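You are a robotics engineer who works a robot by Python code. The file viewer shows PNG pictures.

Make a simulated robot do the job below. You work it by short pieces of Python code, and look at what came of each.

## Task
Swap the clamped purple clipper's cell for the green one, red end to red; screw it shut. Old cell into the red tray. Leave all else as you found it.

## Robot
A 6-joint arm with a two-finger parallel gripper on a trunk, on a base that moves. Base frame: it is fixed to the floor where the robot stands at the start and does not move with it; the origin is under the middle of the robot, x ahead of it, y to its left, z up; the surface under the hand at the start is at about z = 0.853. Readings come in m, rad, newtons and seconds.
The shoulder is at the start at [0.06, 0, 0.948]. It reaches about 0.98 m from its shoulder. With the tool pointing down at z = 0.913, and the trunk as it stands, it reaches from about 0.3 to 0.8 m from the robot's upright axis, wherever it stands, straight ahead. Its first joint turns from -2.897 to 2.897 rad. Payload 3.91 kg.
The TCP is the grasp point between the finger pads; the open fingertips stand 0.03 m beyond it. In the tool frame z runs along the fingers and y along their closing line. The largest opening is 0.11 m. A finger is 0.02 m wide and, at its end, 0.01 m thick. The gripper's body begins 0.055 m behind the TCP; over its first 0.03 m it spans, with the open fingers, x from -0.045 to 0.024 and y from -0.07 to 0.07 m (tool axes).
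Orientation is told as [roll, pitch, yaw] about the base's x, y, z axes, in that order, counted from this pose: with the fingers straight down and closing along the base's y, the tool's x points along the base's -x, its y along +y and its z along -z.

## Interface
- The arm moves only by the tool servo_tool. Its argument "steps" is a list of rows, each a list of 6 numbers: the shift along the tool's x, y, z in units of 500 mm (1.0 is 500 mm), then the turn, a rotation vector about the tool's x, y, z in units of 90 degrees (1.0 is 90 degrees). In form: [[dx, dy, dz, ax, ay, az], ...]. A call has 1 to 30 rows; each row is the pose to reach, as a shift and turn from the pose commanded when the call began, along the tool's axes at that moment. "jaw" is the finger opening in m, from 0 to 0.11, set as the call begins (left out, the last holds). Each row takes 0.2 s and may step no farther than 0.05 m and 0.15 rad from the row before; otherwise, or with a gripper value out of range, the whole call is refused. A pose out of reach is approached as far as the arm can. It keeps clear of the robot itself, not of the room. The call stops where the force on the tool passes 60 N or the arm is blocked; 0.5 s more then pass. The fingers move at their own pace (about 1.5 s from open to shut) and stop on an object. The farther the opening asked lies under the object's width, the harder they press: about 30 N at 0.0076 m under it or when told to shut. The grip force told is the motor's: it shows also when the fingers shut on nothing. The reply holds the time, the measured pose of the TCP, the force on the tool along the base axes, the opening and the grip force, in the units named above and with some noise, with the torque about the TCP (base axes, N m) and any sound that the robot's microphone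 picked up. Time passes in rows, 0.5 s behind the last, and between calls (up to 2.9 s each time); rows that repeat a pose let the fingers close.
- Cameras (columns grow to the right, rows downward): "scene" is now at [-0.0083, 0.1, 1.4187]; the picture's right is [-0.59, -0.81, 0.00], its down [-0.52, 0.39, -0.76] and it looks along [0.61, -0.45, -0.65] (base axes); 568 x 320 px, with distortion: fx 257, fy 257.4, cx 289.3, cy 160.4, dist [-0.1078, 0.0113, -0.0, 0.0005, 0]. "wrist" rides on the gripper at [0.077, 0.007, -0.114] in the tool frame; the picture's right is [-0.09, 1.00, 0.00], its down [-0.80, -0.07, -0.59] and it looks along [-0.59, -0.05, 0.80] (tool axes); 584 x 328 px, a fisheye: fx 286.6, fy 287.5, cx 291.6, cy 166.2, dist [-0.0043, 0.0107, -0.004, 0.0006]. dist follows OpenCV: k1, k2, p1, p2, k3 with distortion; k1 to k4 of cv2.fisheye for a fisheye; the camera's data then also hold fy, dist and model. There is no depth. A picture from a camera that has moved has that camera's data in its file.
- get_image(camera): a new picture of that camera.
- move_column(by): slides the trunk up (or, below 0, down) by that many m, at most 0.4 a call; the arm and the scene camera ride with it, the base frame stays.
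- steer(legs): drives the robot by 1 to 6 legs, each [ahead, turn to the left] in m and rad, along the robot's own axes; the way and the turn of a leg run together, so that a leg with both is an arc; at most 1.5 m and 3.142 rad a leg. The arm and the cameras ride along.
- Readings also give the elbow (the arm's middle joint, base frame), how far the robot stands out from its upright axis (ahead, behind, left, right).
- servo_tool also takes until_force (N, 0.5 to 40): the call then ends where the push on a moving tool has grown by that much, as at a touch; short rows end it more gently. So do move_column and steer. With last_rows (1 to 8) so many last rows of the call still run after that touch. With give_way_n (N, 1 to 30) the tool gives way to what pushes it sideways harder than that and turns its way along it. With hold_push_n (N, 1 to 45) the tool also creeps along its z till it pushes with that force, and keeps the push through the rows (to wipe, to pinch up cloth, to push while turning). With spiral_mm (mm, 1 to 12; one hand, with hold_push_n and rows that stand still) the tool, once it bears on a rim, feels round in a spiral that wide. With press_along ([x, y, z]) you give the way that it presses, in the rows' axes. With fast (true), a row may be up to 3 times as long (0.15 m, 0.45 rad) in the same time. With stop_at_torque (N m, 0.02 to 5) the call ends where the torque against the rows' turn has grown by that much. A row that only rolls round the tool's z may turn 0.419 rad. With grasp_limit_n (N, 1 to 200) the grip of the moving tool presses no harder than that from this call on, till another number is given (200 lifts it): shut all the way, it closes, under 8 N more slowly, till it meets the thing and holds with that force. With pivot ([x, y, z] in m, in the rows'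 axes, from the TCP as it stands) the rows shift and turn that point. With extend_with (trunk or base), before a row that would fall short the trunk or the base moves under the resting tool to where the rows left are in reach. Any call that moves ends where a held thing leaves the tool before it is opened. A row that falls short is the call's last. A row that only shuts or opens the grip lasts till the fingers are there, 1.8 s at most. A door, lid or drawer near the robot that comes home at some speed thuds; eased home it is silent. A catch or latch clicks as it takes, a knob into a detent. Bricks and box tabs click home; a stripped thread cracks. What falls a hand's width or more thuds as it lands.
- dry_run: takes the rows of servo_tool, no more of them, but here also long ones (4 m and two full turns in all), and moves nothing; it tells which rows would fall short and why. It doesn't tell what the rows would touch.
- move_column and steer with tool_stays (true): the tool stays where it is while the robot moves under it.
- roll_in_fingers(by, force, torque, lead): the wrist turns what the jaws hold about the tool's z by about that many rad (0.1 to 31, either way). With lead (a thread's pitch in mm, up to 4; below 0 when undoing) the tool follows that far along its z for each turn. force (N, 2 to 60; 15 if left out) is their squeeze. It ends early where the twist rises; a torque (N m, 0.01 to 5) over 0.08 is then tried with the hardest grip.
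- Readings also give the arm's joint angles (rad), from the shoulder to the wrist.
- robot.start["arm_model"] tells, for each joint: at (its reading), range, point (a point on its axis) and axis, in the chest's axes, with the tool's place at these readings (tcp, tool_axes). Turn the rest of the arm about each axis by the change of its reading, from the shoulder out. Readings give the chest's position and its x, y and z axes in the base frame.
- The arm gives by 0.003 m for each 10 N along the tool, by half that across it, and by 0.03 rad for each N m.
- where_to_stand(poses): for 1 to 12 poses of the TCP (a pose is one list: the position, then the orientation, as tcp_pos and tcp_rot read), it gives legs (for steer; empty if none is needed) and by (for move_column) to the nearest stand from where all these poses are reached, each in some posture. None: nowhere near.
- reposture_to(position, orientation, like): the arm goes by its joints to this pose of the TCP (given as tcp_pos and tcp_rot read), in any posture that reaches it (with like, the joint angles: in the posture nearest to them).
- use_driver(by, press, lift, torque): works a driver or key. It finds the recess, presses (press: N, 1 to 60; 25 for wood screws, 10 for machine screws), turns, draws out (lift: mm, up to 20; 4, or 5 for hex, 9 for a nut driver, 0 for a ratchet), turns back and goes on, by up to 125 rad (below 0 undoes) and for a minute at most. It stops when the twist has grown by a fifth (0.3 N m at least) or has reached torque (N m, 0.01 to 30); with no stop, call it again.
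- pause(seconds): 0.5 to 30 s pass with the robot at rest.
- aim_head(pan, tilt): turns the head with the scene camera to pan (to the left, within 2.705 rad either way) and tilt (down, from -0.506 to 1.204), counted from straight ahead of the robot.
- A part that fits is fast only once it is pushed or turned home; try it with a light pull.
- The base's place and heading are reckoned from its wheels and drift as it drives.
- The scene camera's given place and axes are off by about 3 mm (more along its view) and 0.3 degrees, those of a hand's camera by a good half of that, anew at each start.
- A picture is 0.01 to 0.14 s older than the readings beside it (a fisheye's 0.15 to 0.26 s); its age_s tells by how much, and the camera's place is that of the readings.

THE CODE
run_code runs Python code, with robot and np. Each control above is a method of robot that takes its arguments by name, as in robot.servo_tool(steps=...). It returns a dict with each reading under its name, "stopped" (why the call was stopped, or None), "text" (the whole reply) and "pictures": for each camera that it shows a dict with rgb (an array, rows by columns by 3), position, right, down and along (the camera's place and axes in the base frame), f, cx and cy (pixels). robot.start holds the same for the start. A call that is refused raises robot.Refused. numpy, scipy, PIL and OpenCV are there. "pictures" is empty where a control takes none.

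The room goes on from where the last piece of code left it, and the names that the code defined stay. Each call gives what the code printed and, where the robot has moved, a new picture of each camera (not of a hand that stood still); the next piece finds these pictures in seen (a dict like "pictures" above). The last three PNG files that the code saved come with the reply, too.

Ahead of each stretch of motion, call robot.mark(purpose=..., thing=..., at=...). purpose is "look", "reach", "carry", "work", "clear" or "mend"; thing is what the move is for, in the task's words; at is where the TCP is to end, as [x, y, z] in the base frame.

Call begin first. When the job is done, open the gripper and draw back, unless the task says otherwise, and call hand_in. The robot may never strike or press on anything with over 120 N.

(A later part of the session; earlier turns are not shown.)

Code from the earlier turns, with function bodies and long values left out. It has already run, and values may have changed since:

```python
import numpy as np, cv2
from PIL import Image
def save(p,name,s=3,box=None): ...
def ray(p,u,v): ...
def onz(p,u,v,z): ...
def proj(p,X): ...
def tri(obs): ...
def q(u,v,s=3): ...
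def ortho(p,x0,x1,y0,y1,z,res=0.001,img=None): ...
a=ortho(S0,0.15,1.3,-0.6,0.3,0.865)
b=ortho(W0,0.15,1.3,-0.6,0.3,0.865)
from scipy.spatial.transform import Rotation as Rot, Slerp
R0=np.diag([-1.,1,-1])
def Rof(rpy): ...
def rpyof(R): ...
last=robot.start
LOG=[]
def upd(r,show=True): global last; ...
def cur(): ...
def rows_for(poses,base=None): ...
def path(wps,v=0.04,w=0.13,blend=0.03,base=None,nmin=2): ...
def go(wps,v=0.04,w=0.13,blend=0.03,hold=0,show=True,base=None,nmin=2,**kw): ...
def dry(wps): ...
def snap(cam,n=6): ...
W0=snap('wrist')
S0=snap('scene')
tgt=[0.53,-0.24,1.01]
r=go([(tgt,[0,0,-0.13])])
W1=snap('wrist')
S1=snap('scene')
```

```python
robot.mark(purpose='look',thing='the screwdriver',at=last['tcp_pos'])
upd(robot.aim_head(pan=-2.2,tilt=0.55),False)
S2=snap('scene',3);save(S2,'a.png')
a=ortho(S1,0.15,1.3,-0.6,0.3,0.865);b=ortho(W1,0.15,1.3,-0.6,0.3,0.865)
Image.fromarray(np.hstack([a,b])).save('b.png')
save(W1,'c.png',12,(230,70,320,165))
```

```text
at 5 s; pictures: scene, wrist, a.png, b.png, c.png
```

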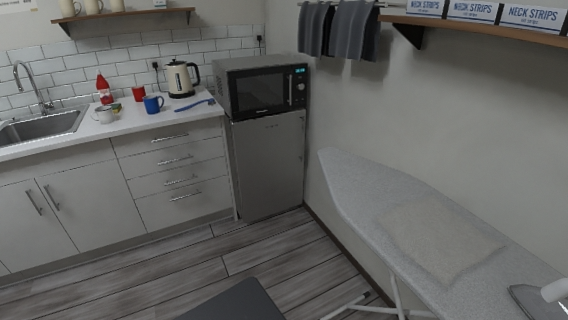

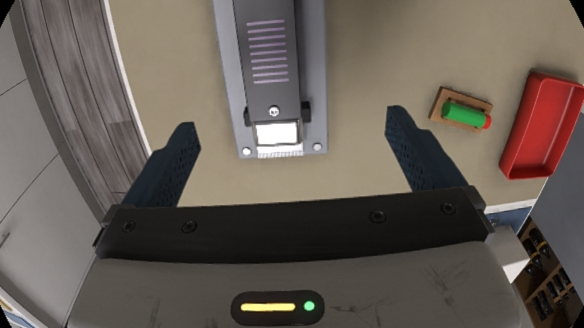

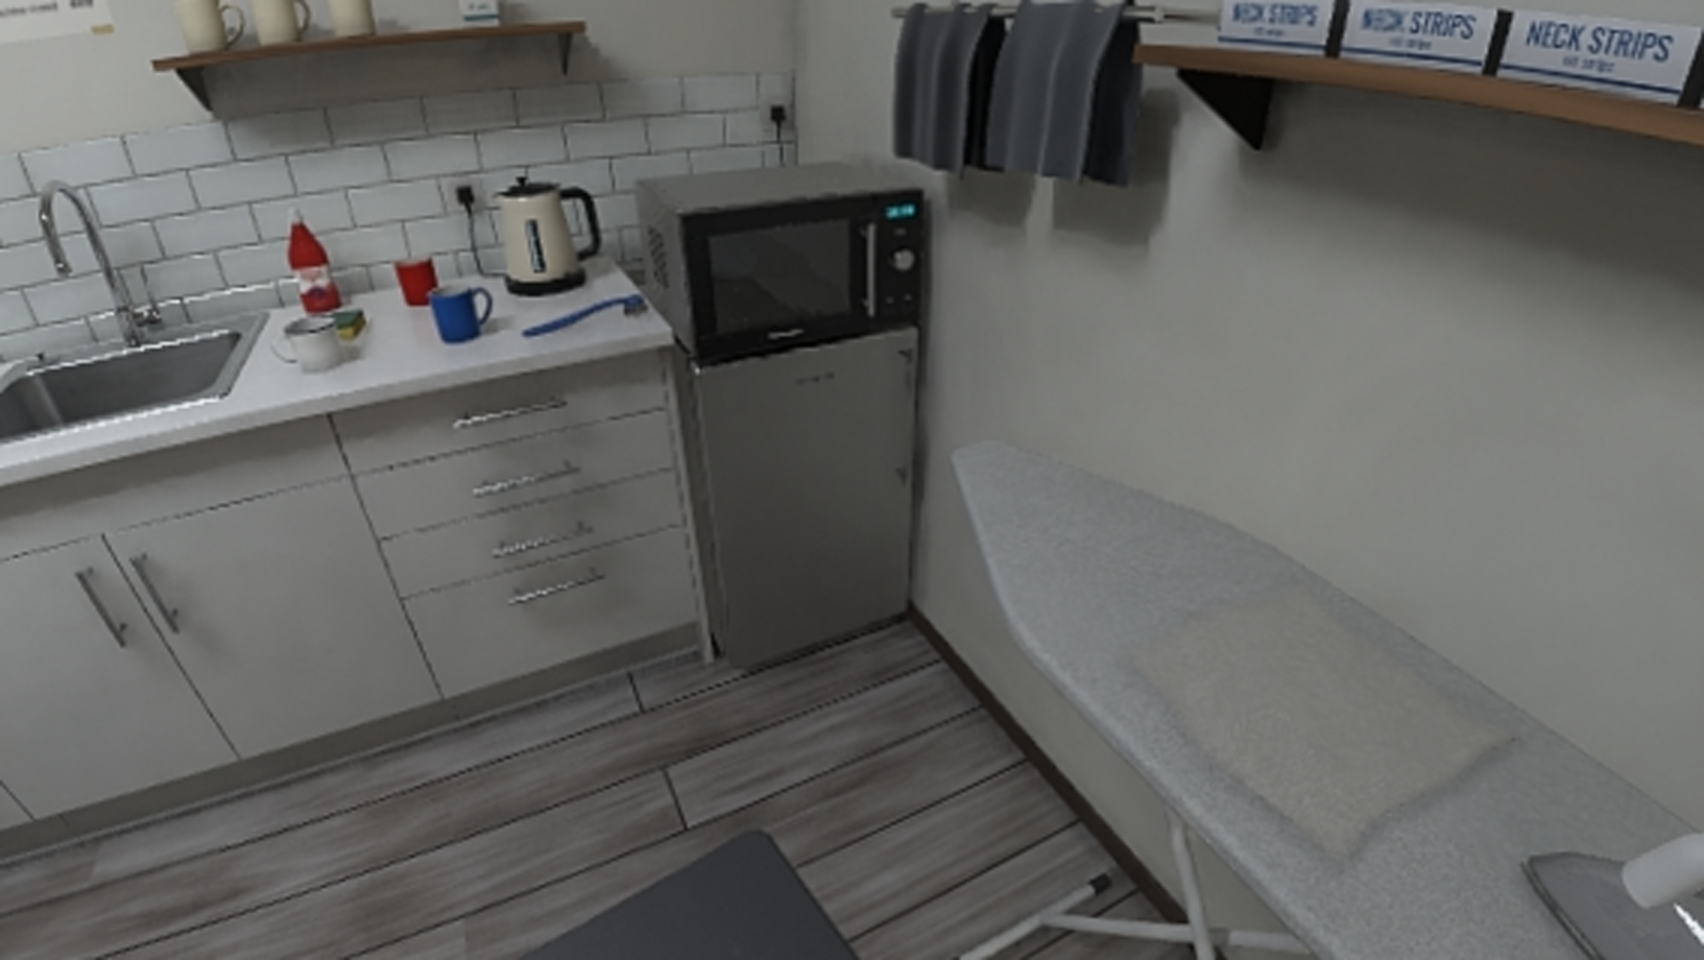

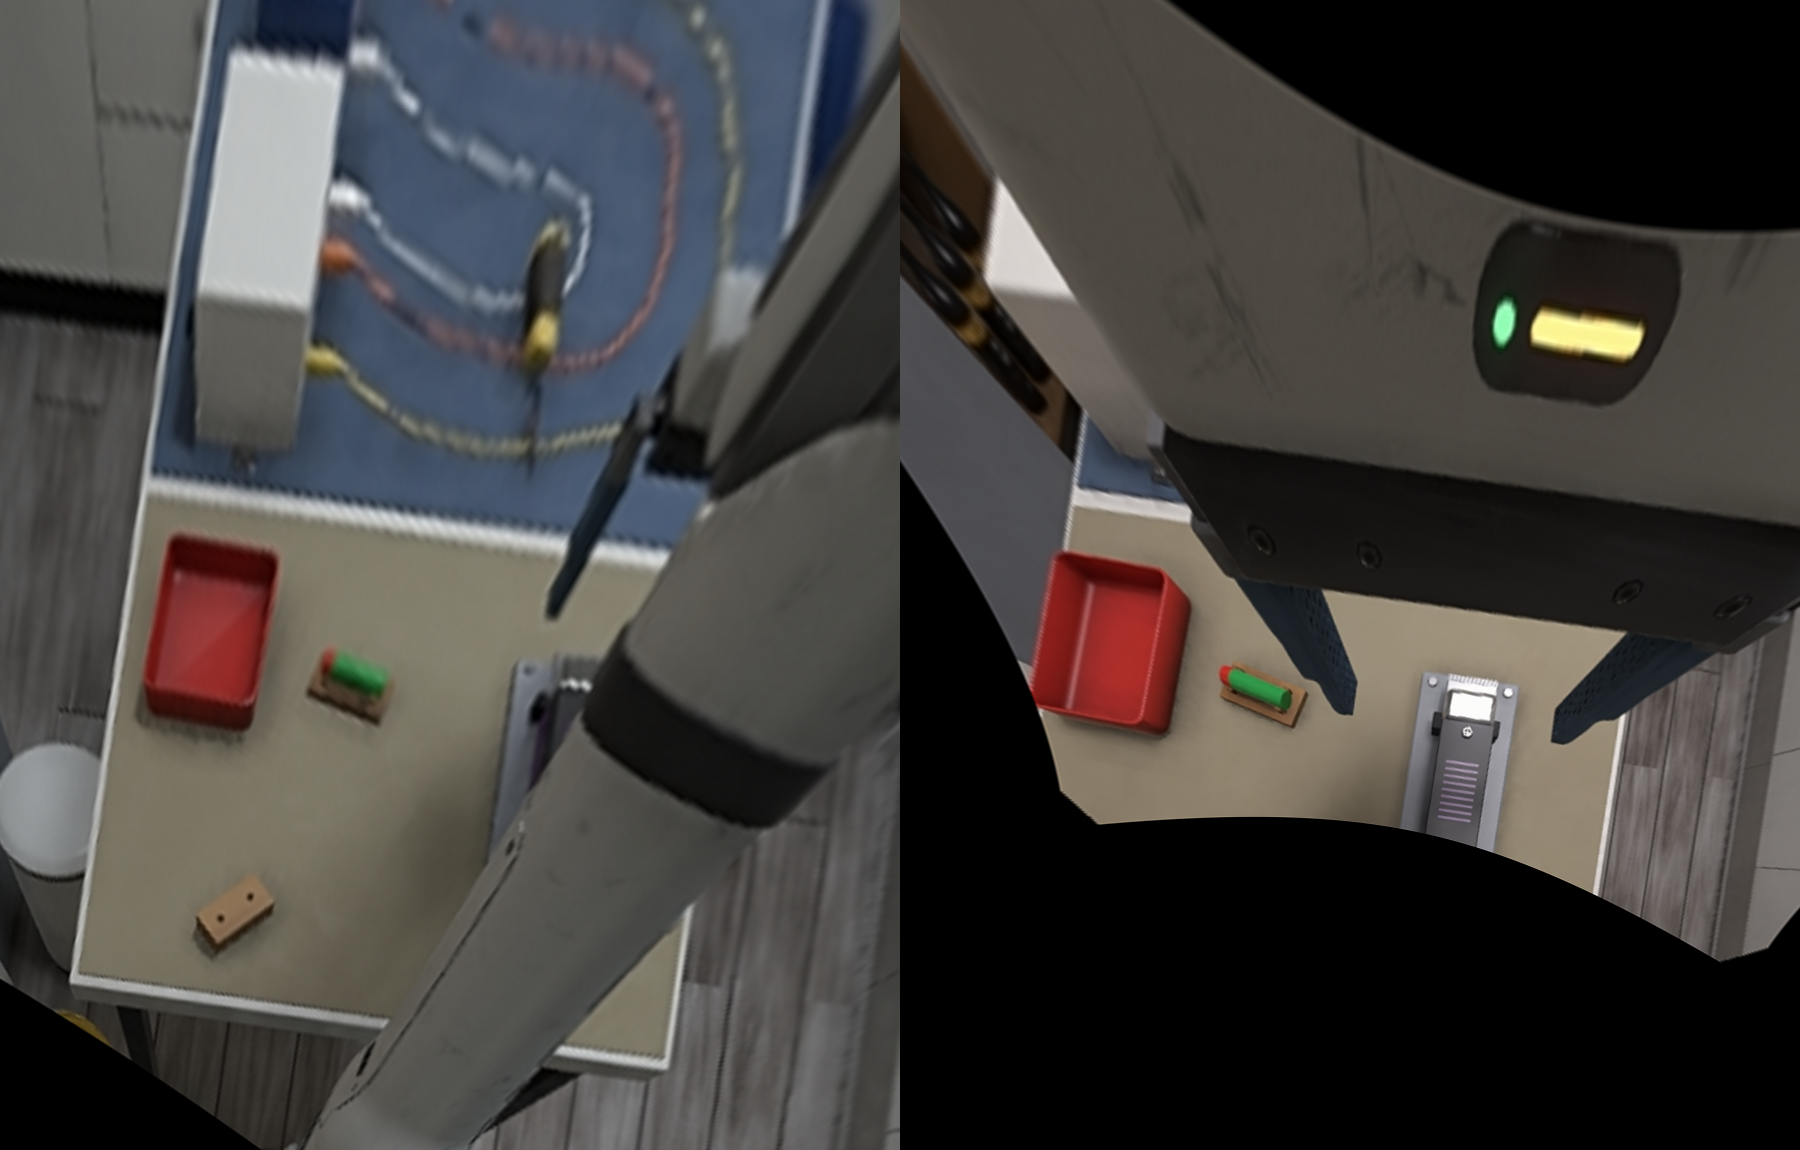

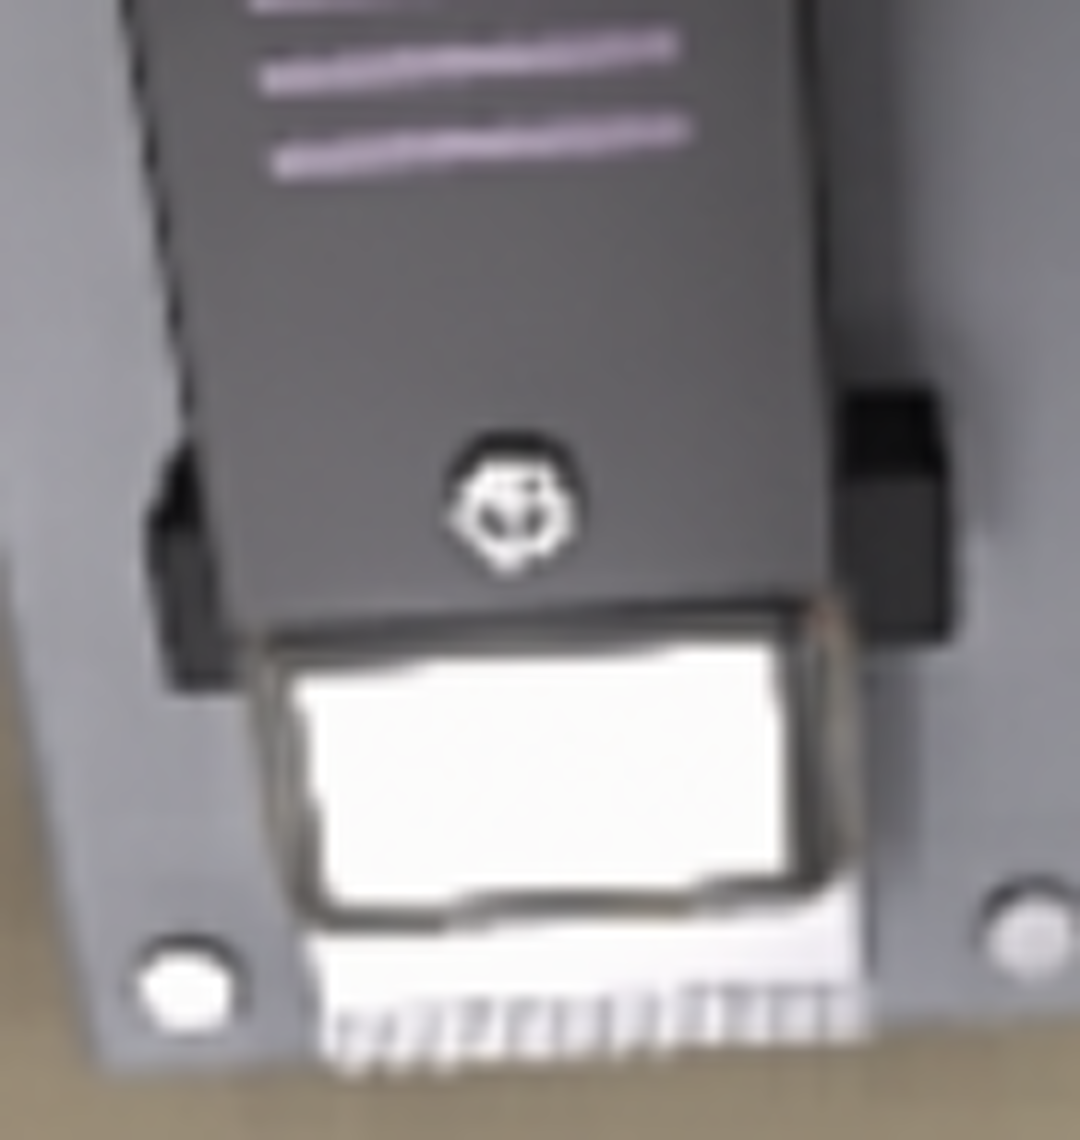

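```python
upd(robot.aim_head(pan=-2.0,tilt=1.1),False)
S3=snap('scene',4);save(S3,'a.png')
print({k:v for k,v in S3.items() if k not in('rgb','f32')})
```

```text
{'position': array([-0.1028,  0.0926,  1.3895]), 'right': array([-0.9086,  0.4176,  0.0001]), 'down': array([ 0.3718,  0.8091, -0.455 ]), 'along': array([-0.1901, -0.4134, -0.8905]), 'f': 257.0, 'cx': 289.3, 'cy': 160.4, 'fy': 257.4, 'dist': array([-0.1078,  0.0113, -0.    ,  0.0005,  0.    ]), 'model': 'radial', 'age_s': 0.026}
at 6 s; pictures: scene, wrist, a.png
```

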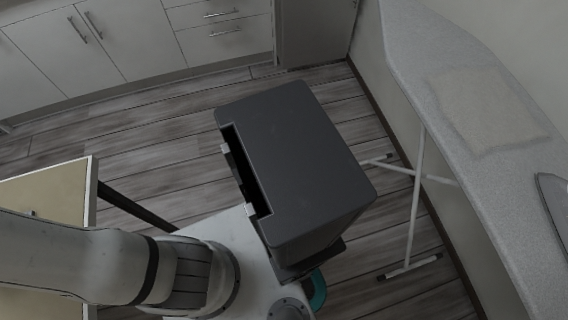

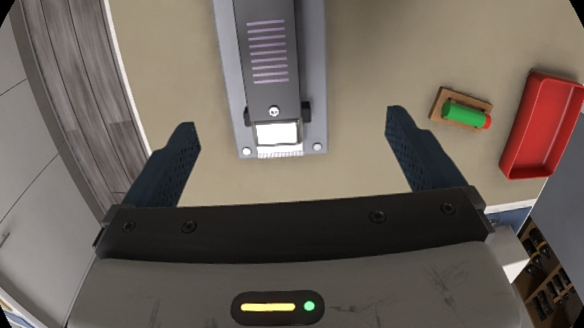

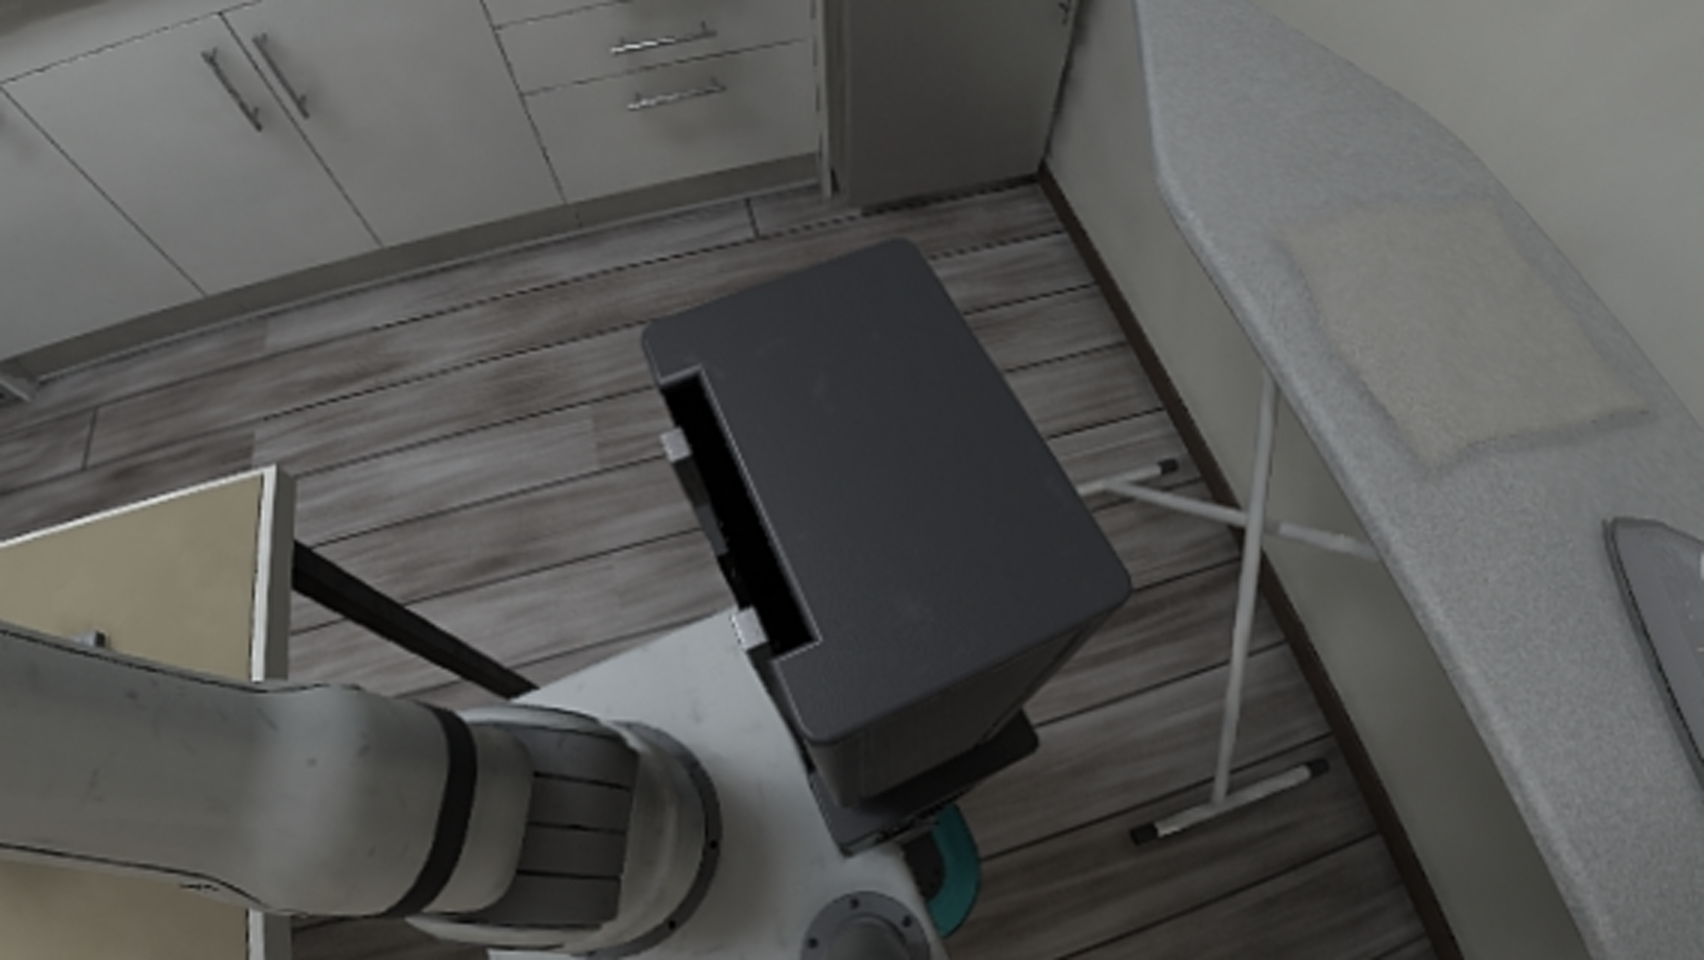

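```python
upd(robot.aim_head(pan=0.75,tilt=0.5),False)
S4=snap('scene',4);save(S4,'a.png')
```

```text
at 9 s; pictures: scene, wrist, a.png
```

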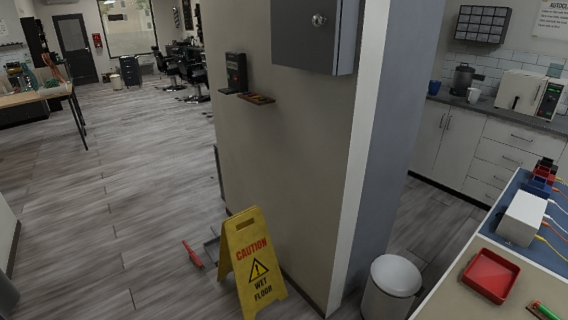

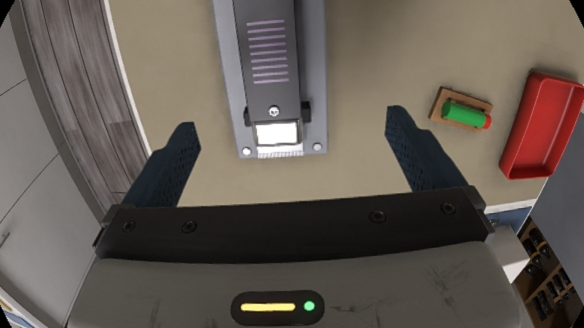

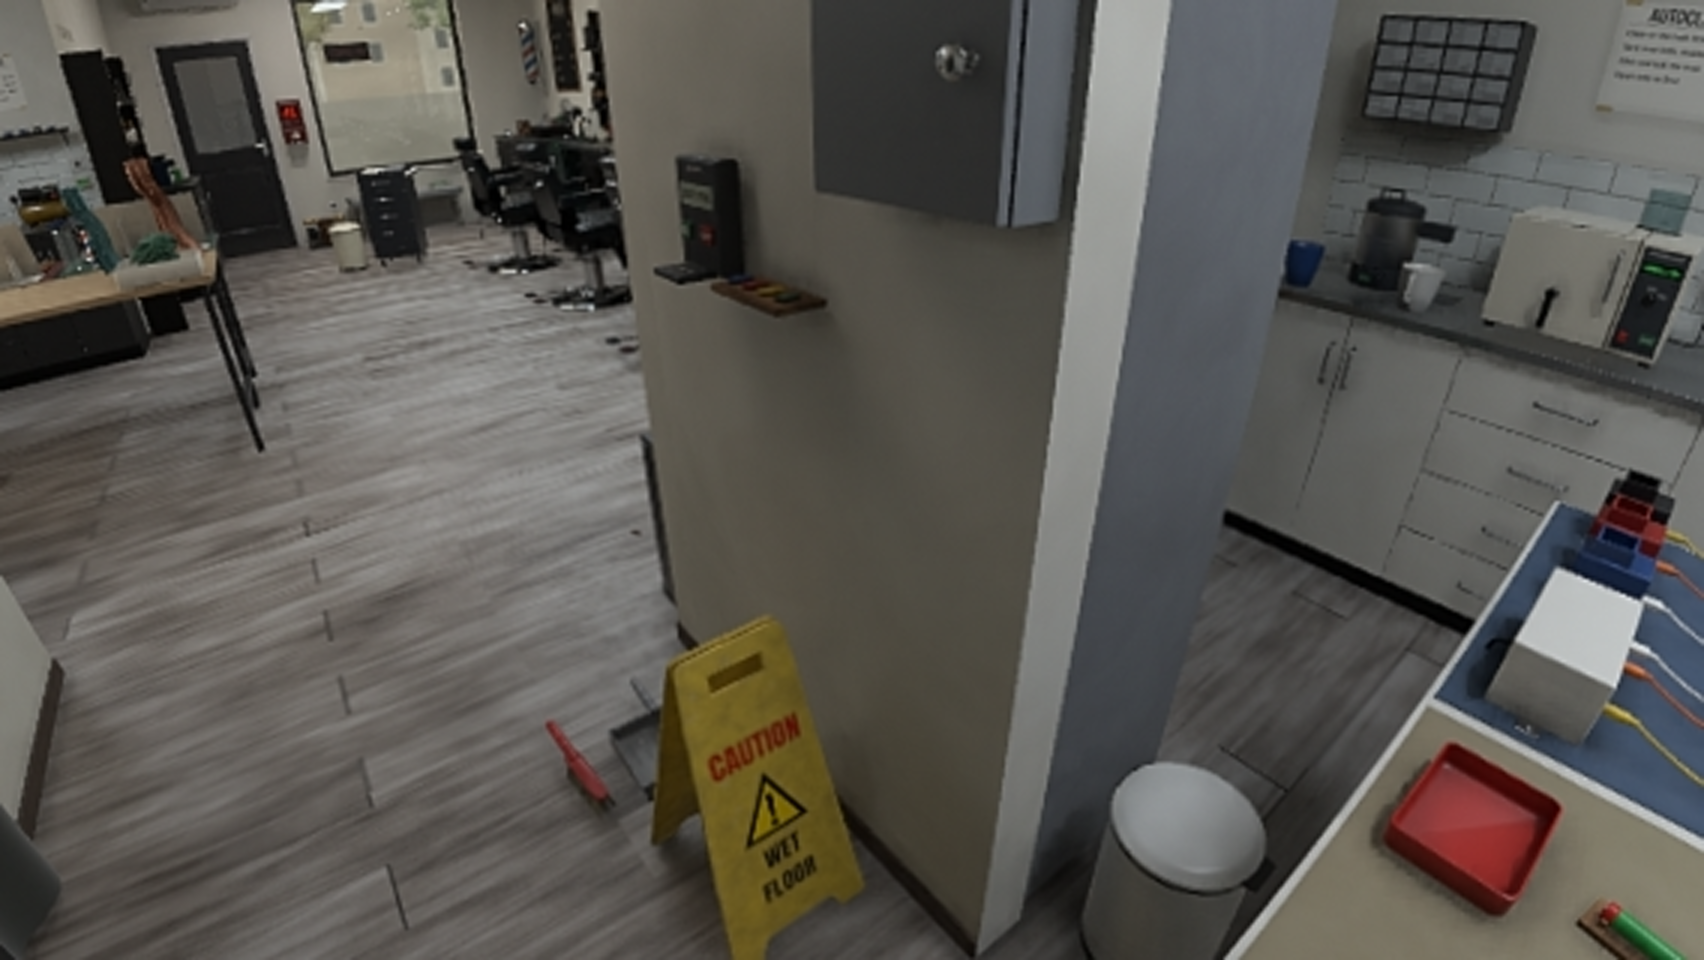

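```python
save(S4,'b.png',8,(0,20,160,140))
upd(robot.aim_head(pan=2.2,tilt=0.5),False)
S5=snap('scene',4);save(S5,'a.png')
```

```text
at 11 s; pictures: scene, wrist, b.png, a.png
```

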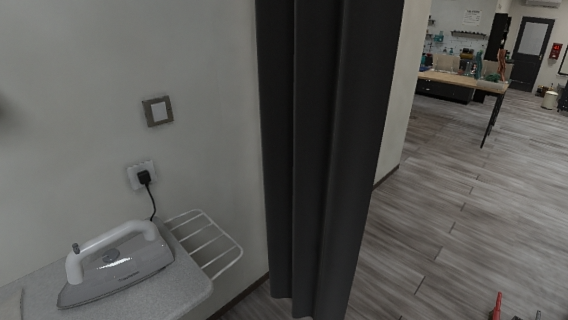

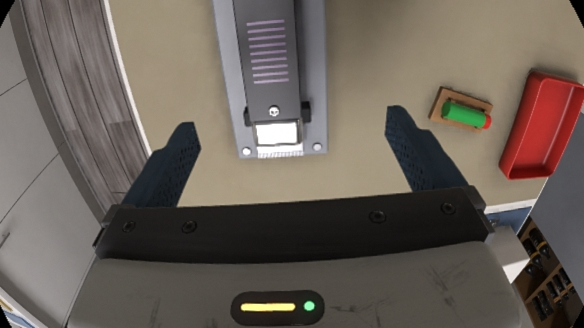

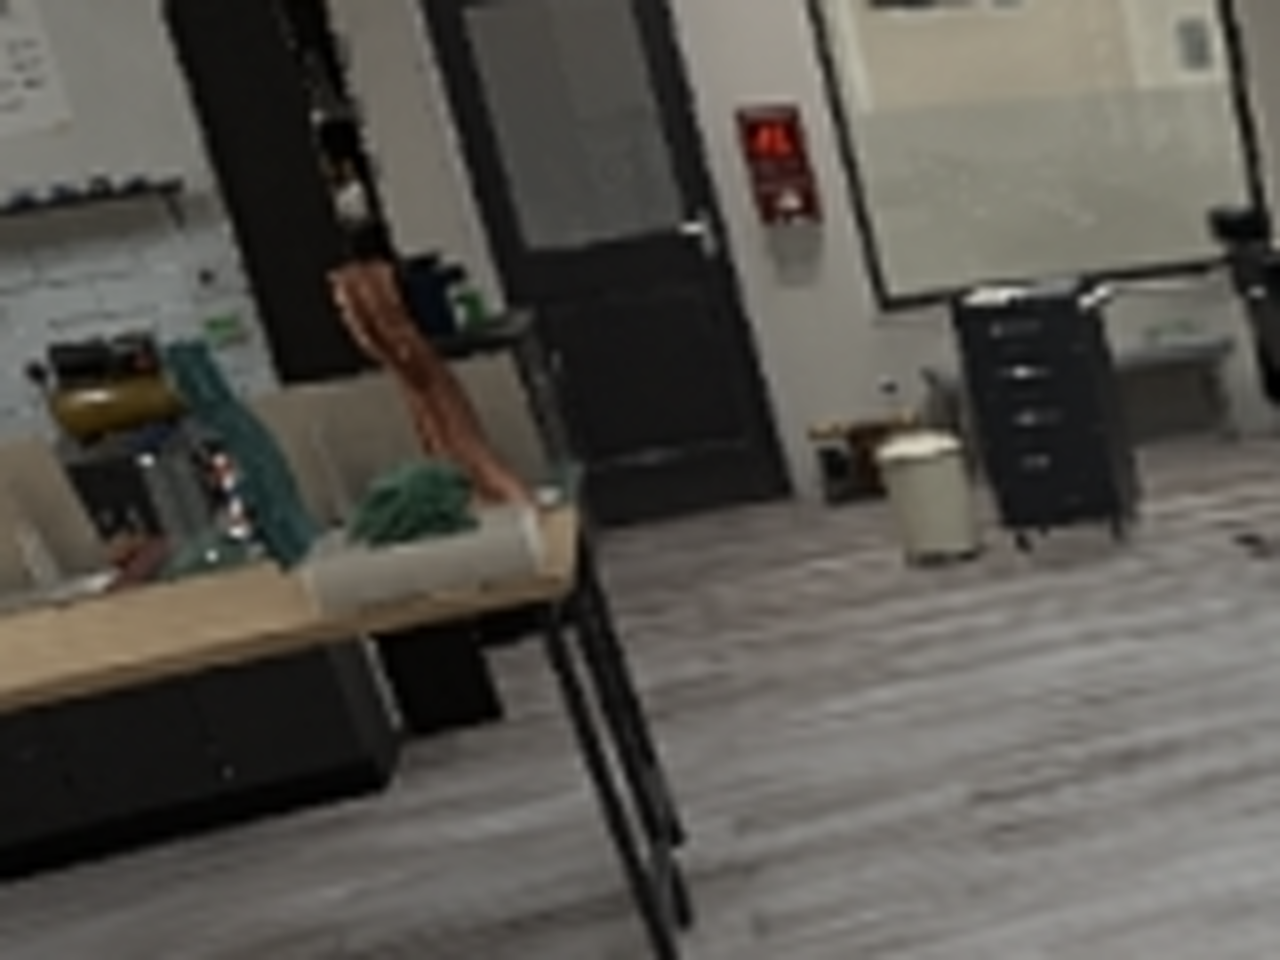

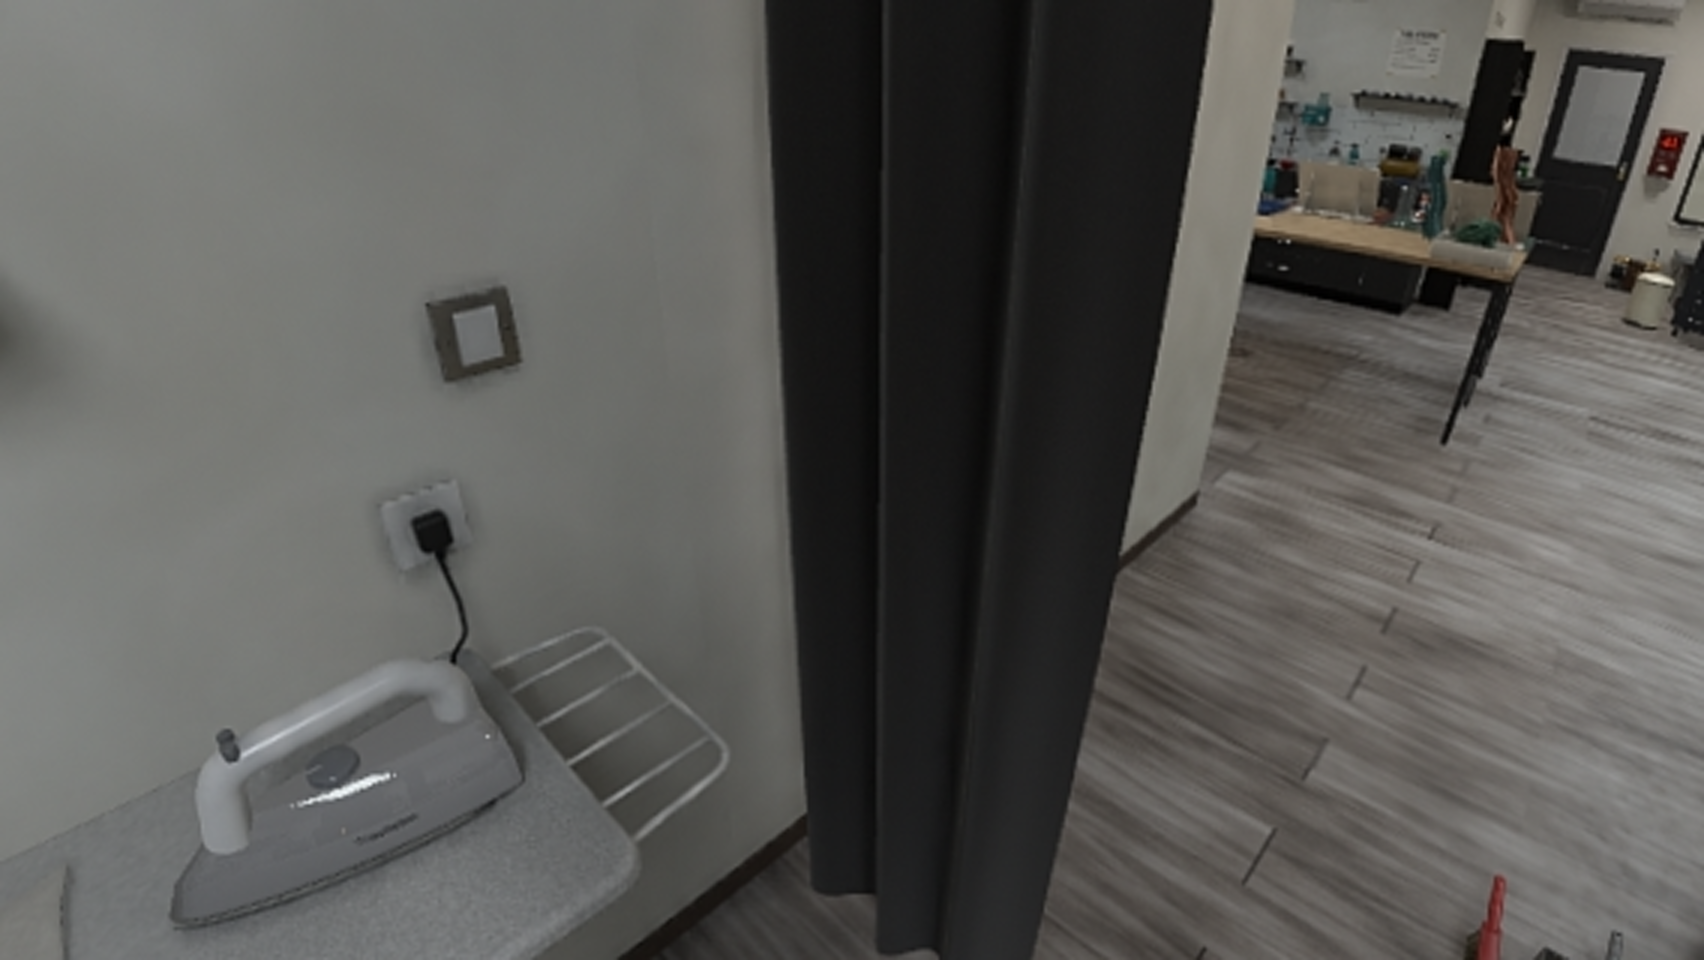

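```python
upd(robot.aim_head(pan=-0.3,tilt=0.45),False)
S6=snap('scene',10);save(S6,'a.png')
save(S6,'b.png',9,(190,110,380,260))
```

```text
at 14 s; pictures: scene, wrist, a.png, b.png
```

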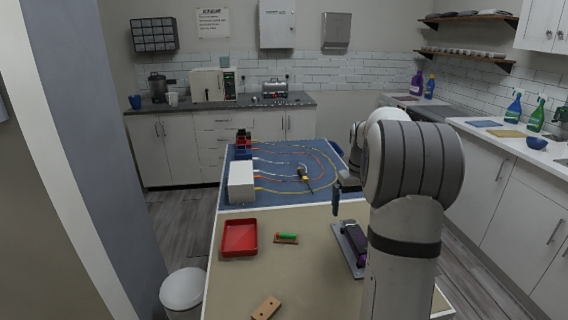

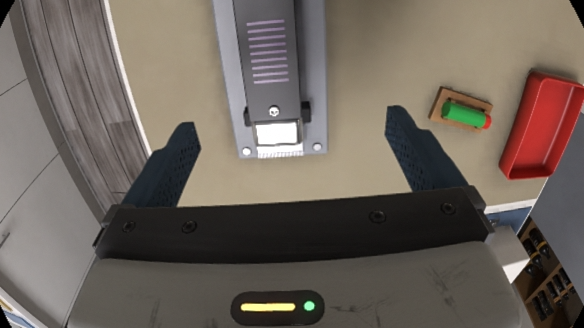

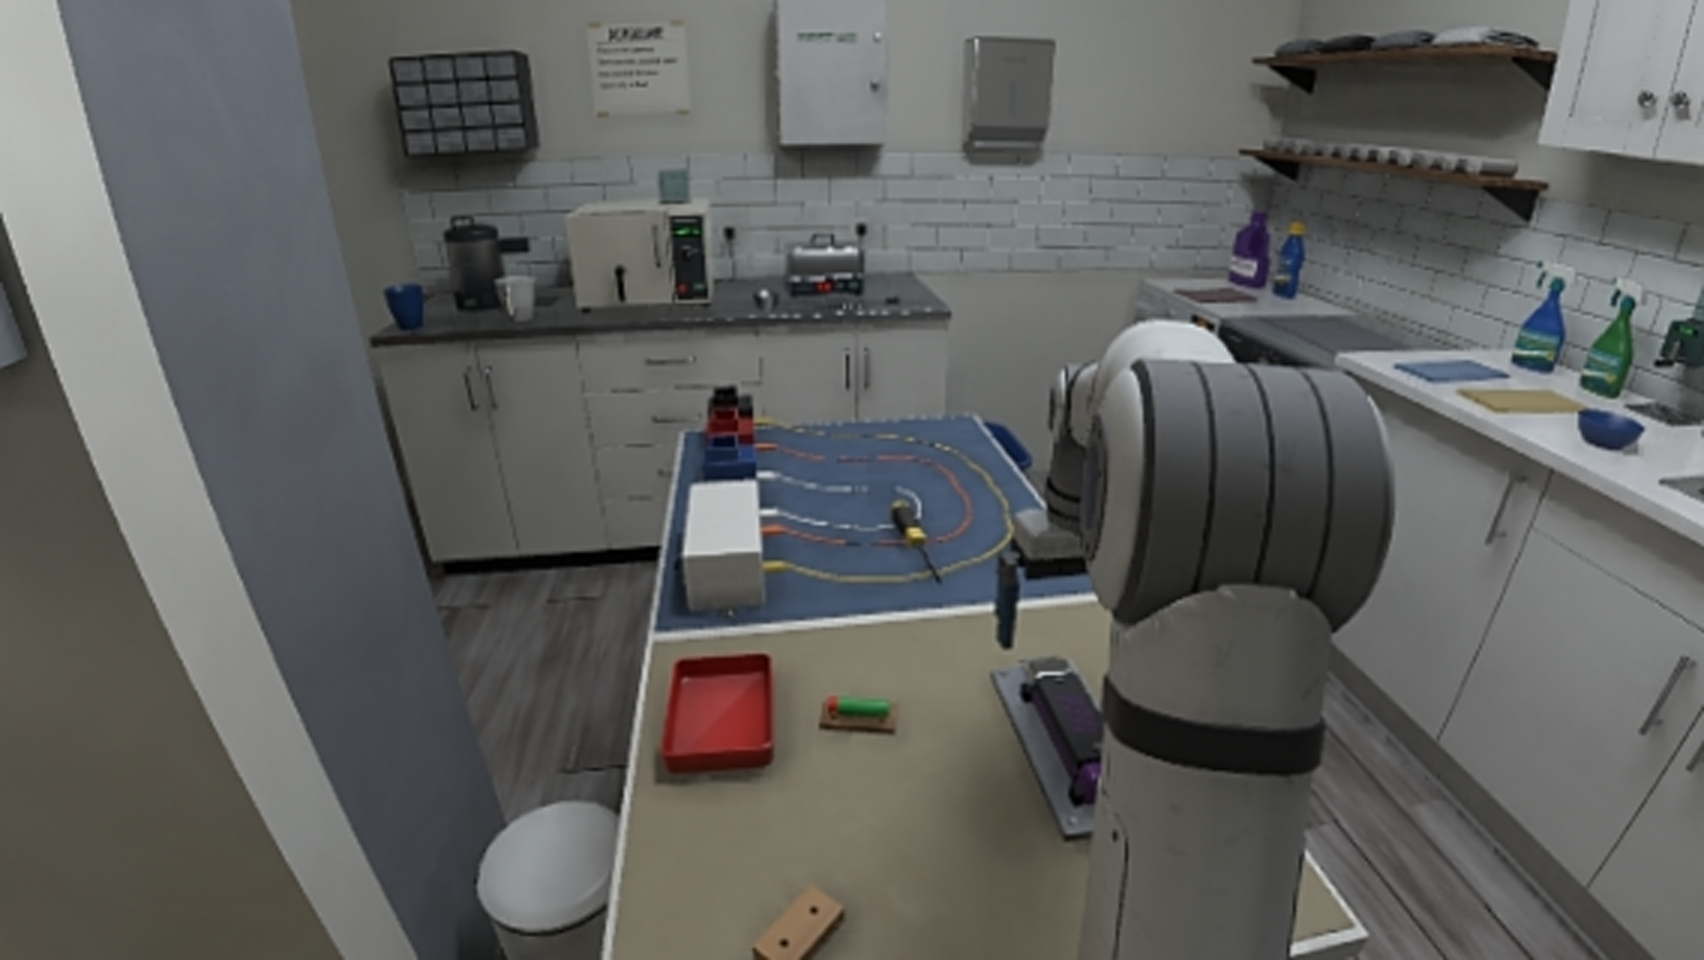

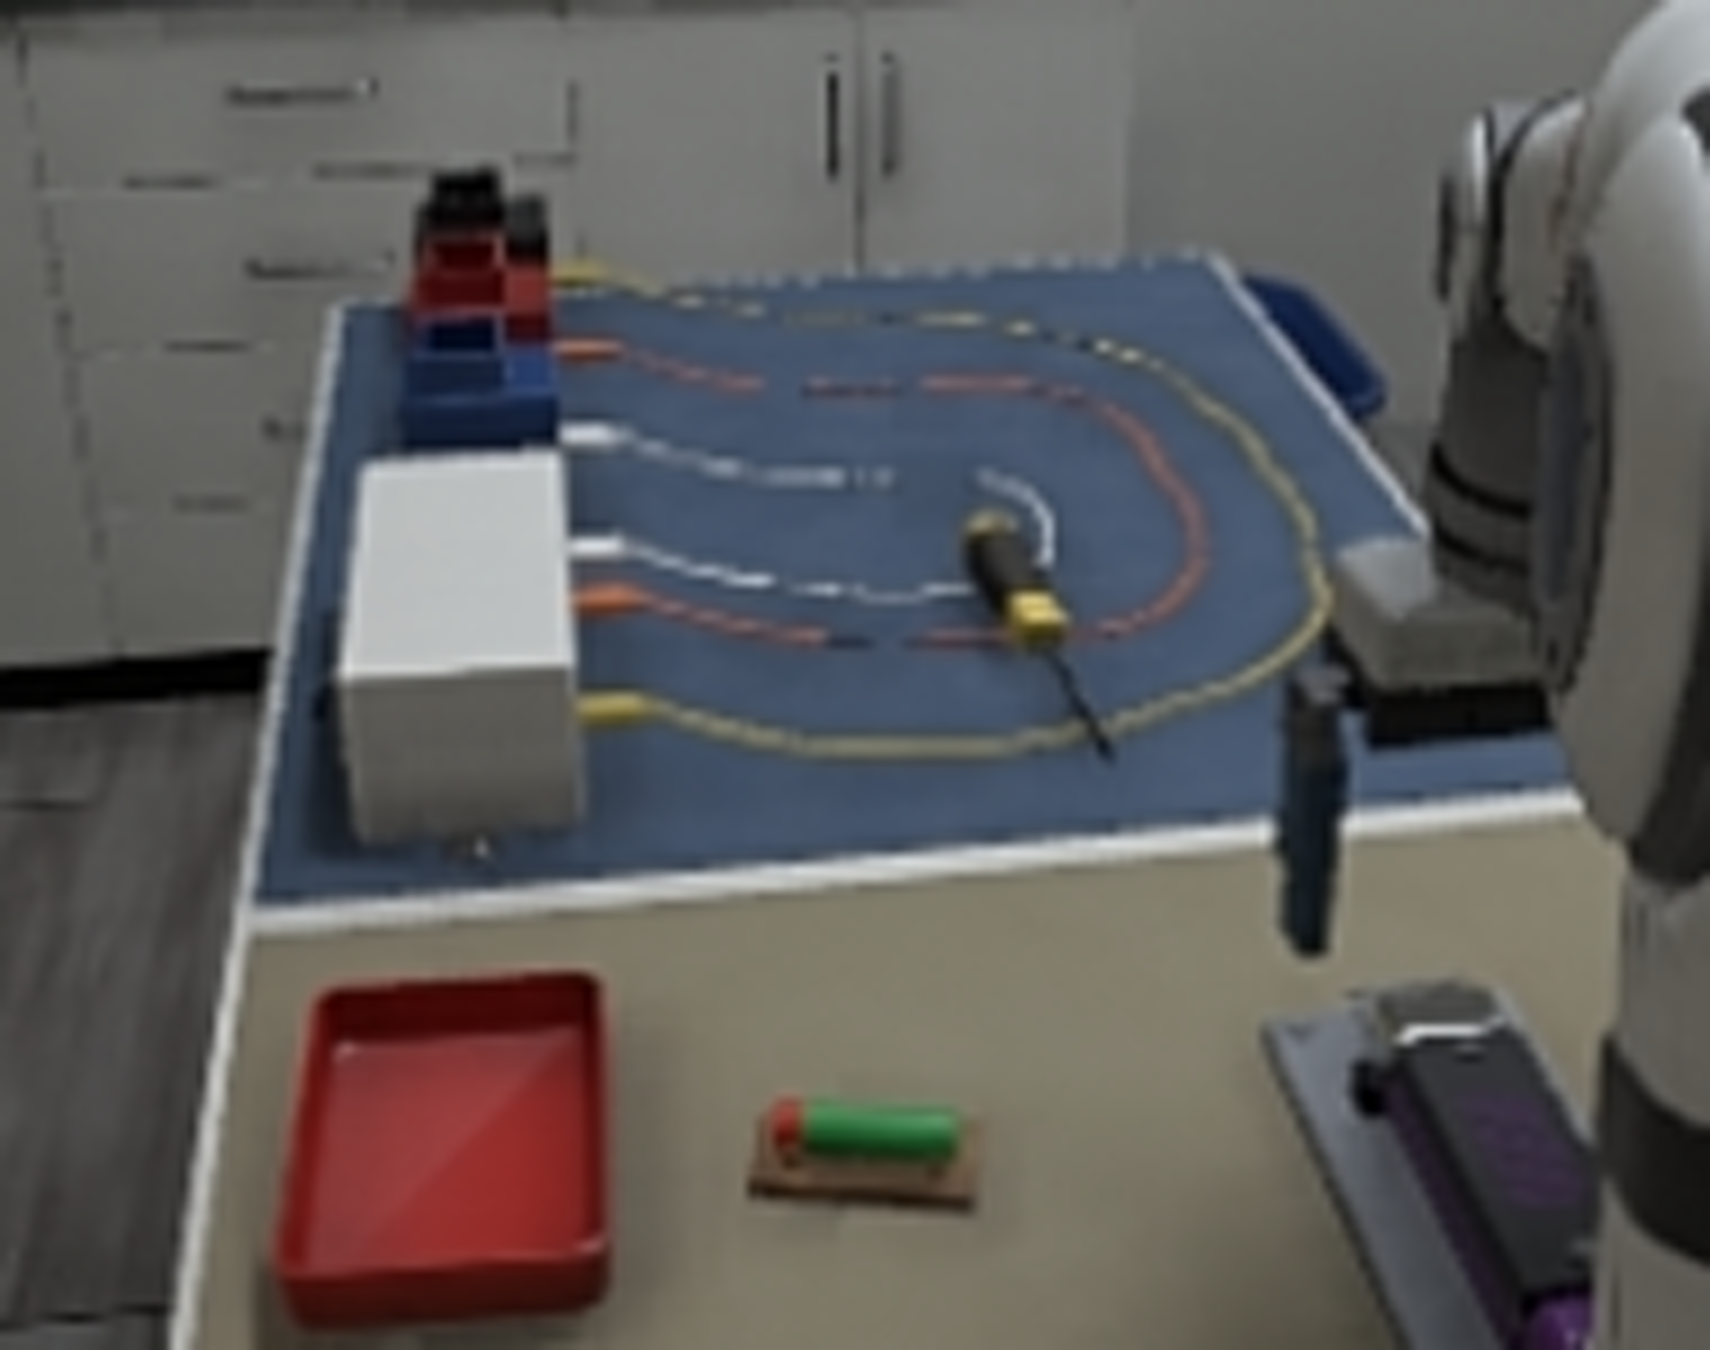

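```python
W1b=snap('wrist',10)
def qq(u,v,s,x0=0,y0=0): return ((u+.5)/s-.5+x0,(v+.5)/s-.5+y0)
print('far screw',tri([(W0,*qq(402,967,8,60,60)),(W1,*qq(512,512,12,230,70))]))
print('near screw',tri([(W0,*qq(258,538,8,60,60)),(S0,*qq(1436,674,8,110,80))]))
print('cradle corner',tri([(W0,*q(651,508)),(W1,*q(1322,262))]))
print('bolt far left',tri([(S0,*qq(1181,548,8,110,80)),(W1,*q(948,442))]))
print('mat far left',tri([(S1,*q(407,492)),(W1,*q(1603,597))]))
for n,a,z in [('tip',(1112,760),0.868),('neck',(1042,645),0.876),('butt',(985,525),0.882)]:
    print(n,onz(S6,*qq(*a,9,190,110),z))
save(W1b,'a.png',24,(255,93,295,133))
a=ortho(S6,0.78,1.12,-0.33,-0.13,0.877,0.0004);b=ortho(S1,0.78,1.12,-0.33,-0.13,0.877,0.0004)
Image.fromarray(np.hstack([a,b])).save('b.png')
a=ortho(W0,0.40,0.62,-0.30,-0.18,0.92,0.0002);b=ortho(W1b,0.40,0.62,-0.30,-0.18,0.92,0.0002);c=ortho(S0,0.40,0.62,-0.30,-0.18,0.92,0.0002)
Image.fromarray(np.hstack([a,b,c])).save('c.png')
print(last['text'])
```

```text
far screw (array([ 0.549 , -0.2595,  0.9098]), [0.0003, 0.0003])
near screw (array([ 0.4457, -0.2327,  0.9222]), [0.0007, 0.0007])
cradle corner (array([ 0.5785, -0.0865,  0.857 ]), [0.0015, 0.0015])
bolt far left (array([ 0.619 , -0.229 ,  0.8717]), [0.0051, 0.0051])
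mat far left (array([0.8239, 0.15  , 0.8491]), [0.0046, 0.0046])
tip [ 0.8196 -0.2267  0.868 ]
neck [ 0.9119 -0.227   0.876 ]
butt [ 1.0276 -0.2378  0.882 ]
clock: 13.6
tcp_pos: [0.5298, -0.2397, 1.0092]
tcp_rot: [0.005, 0.001, -0.13]
ft_force: [0.2, -0.1, 0.2]
torque: [0.0, 0.0, 0.03]
opening: 0.1101
grip_force: 0.1
joint angles: [0.473, 0.34, 0.0, 1.599, 0.005, 1.206, -0.344]
elbow: [0.2124, -0.0764, 1.3147]
trunk travel left (down, up): [-0.373, 0.237]
robot x, y, heading: [-0.0009, 0.0008, -0.0]
stands out: [0.583, 0.26, 0.263, 0.31]
chest position: [0.0002, -0.0009, 0.9486]
chest axes: [[1.0, 0.0, -0.0001], [0.0, 1.0, 0.0], [0.0001, 0.0, 1.0]]
head pan, tilt: [-0.298, 0.45]
at 14 s; pictures: a.png, b.png, c.png
```

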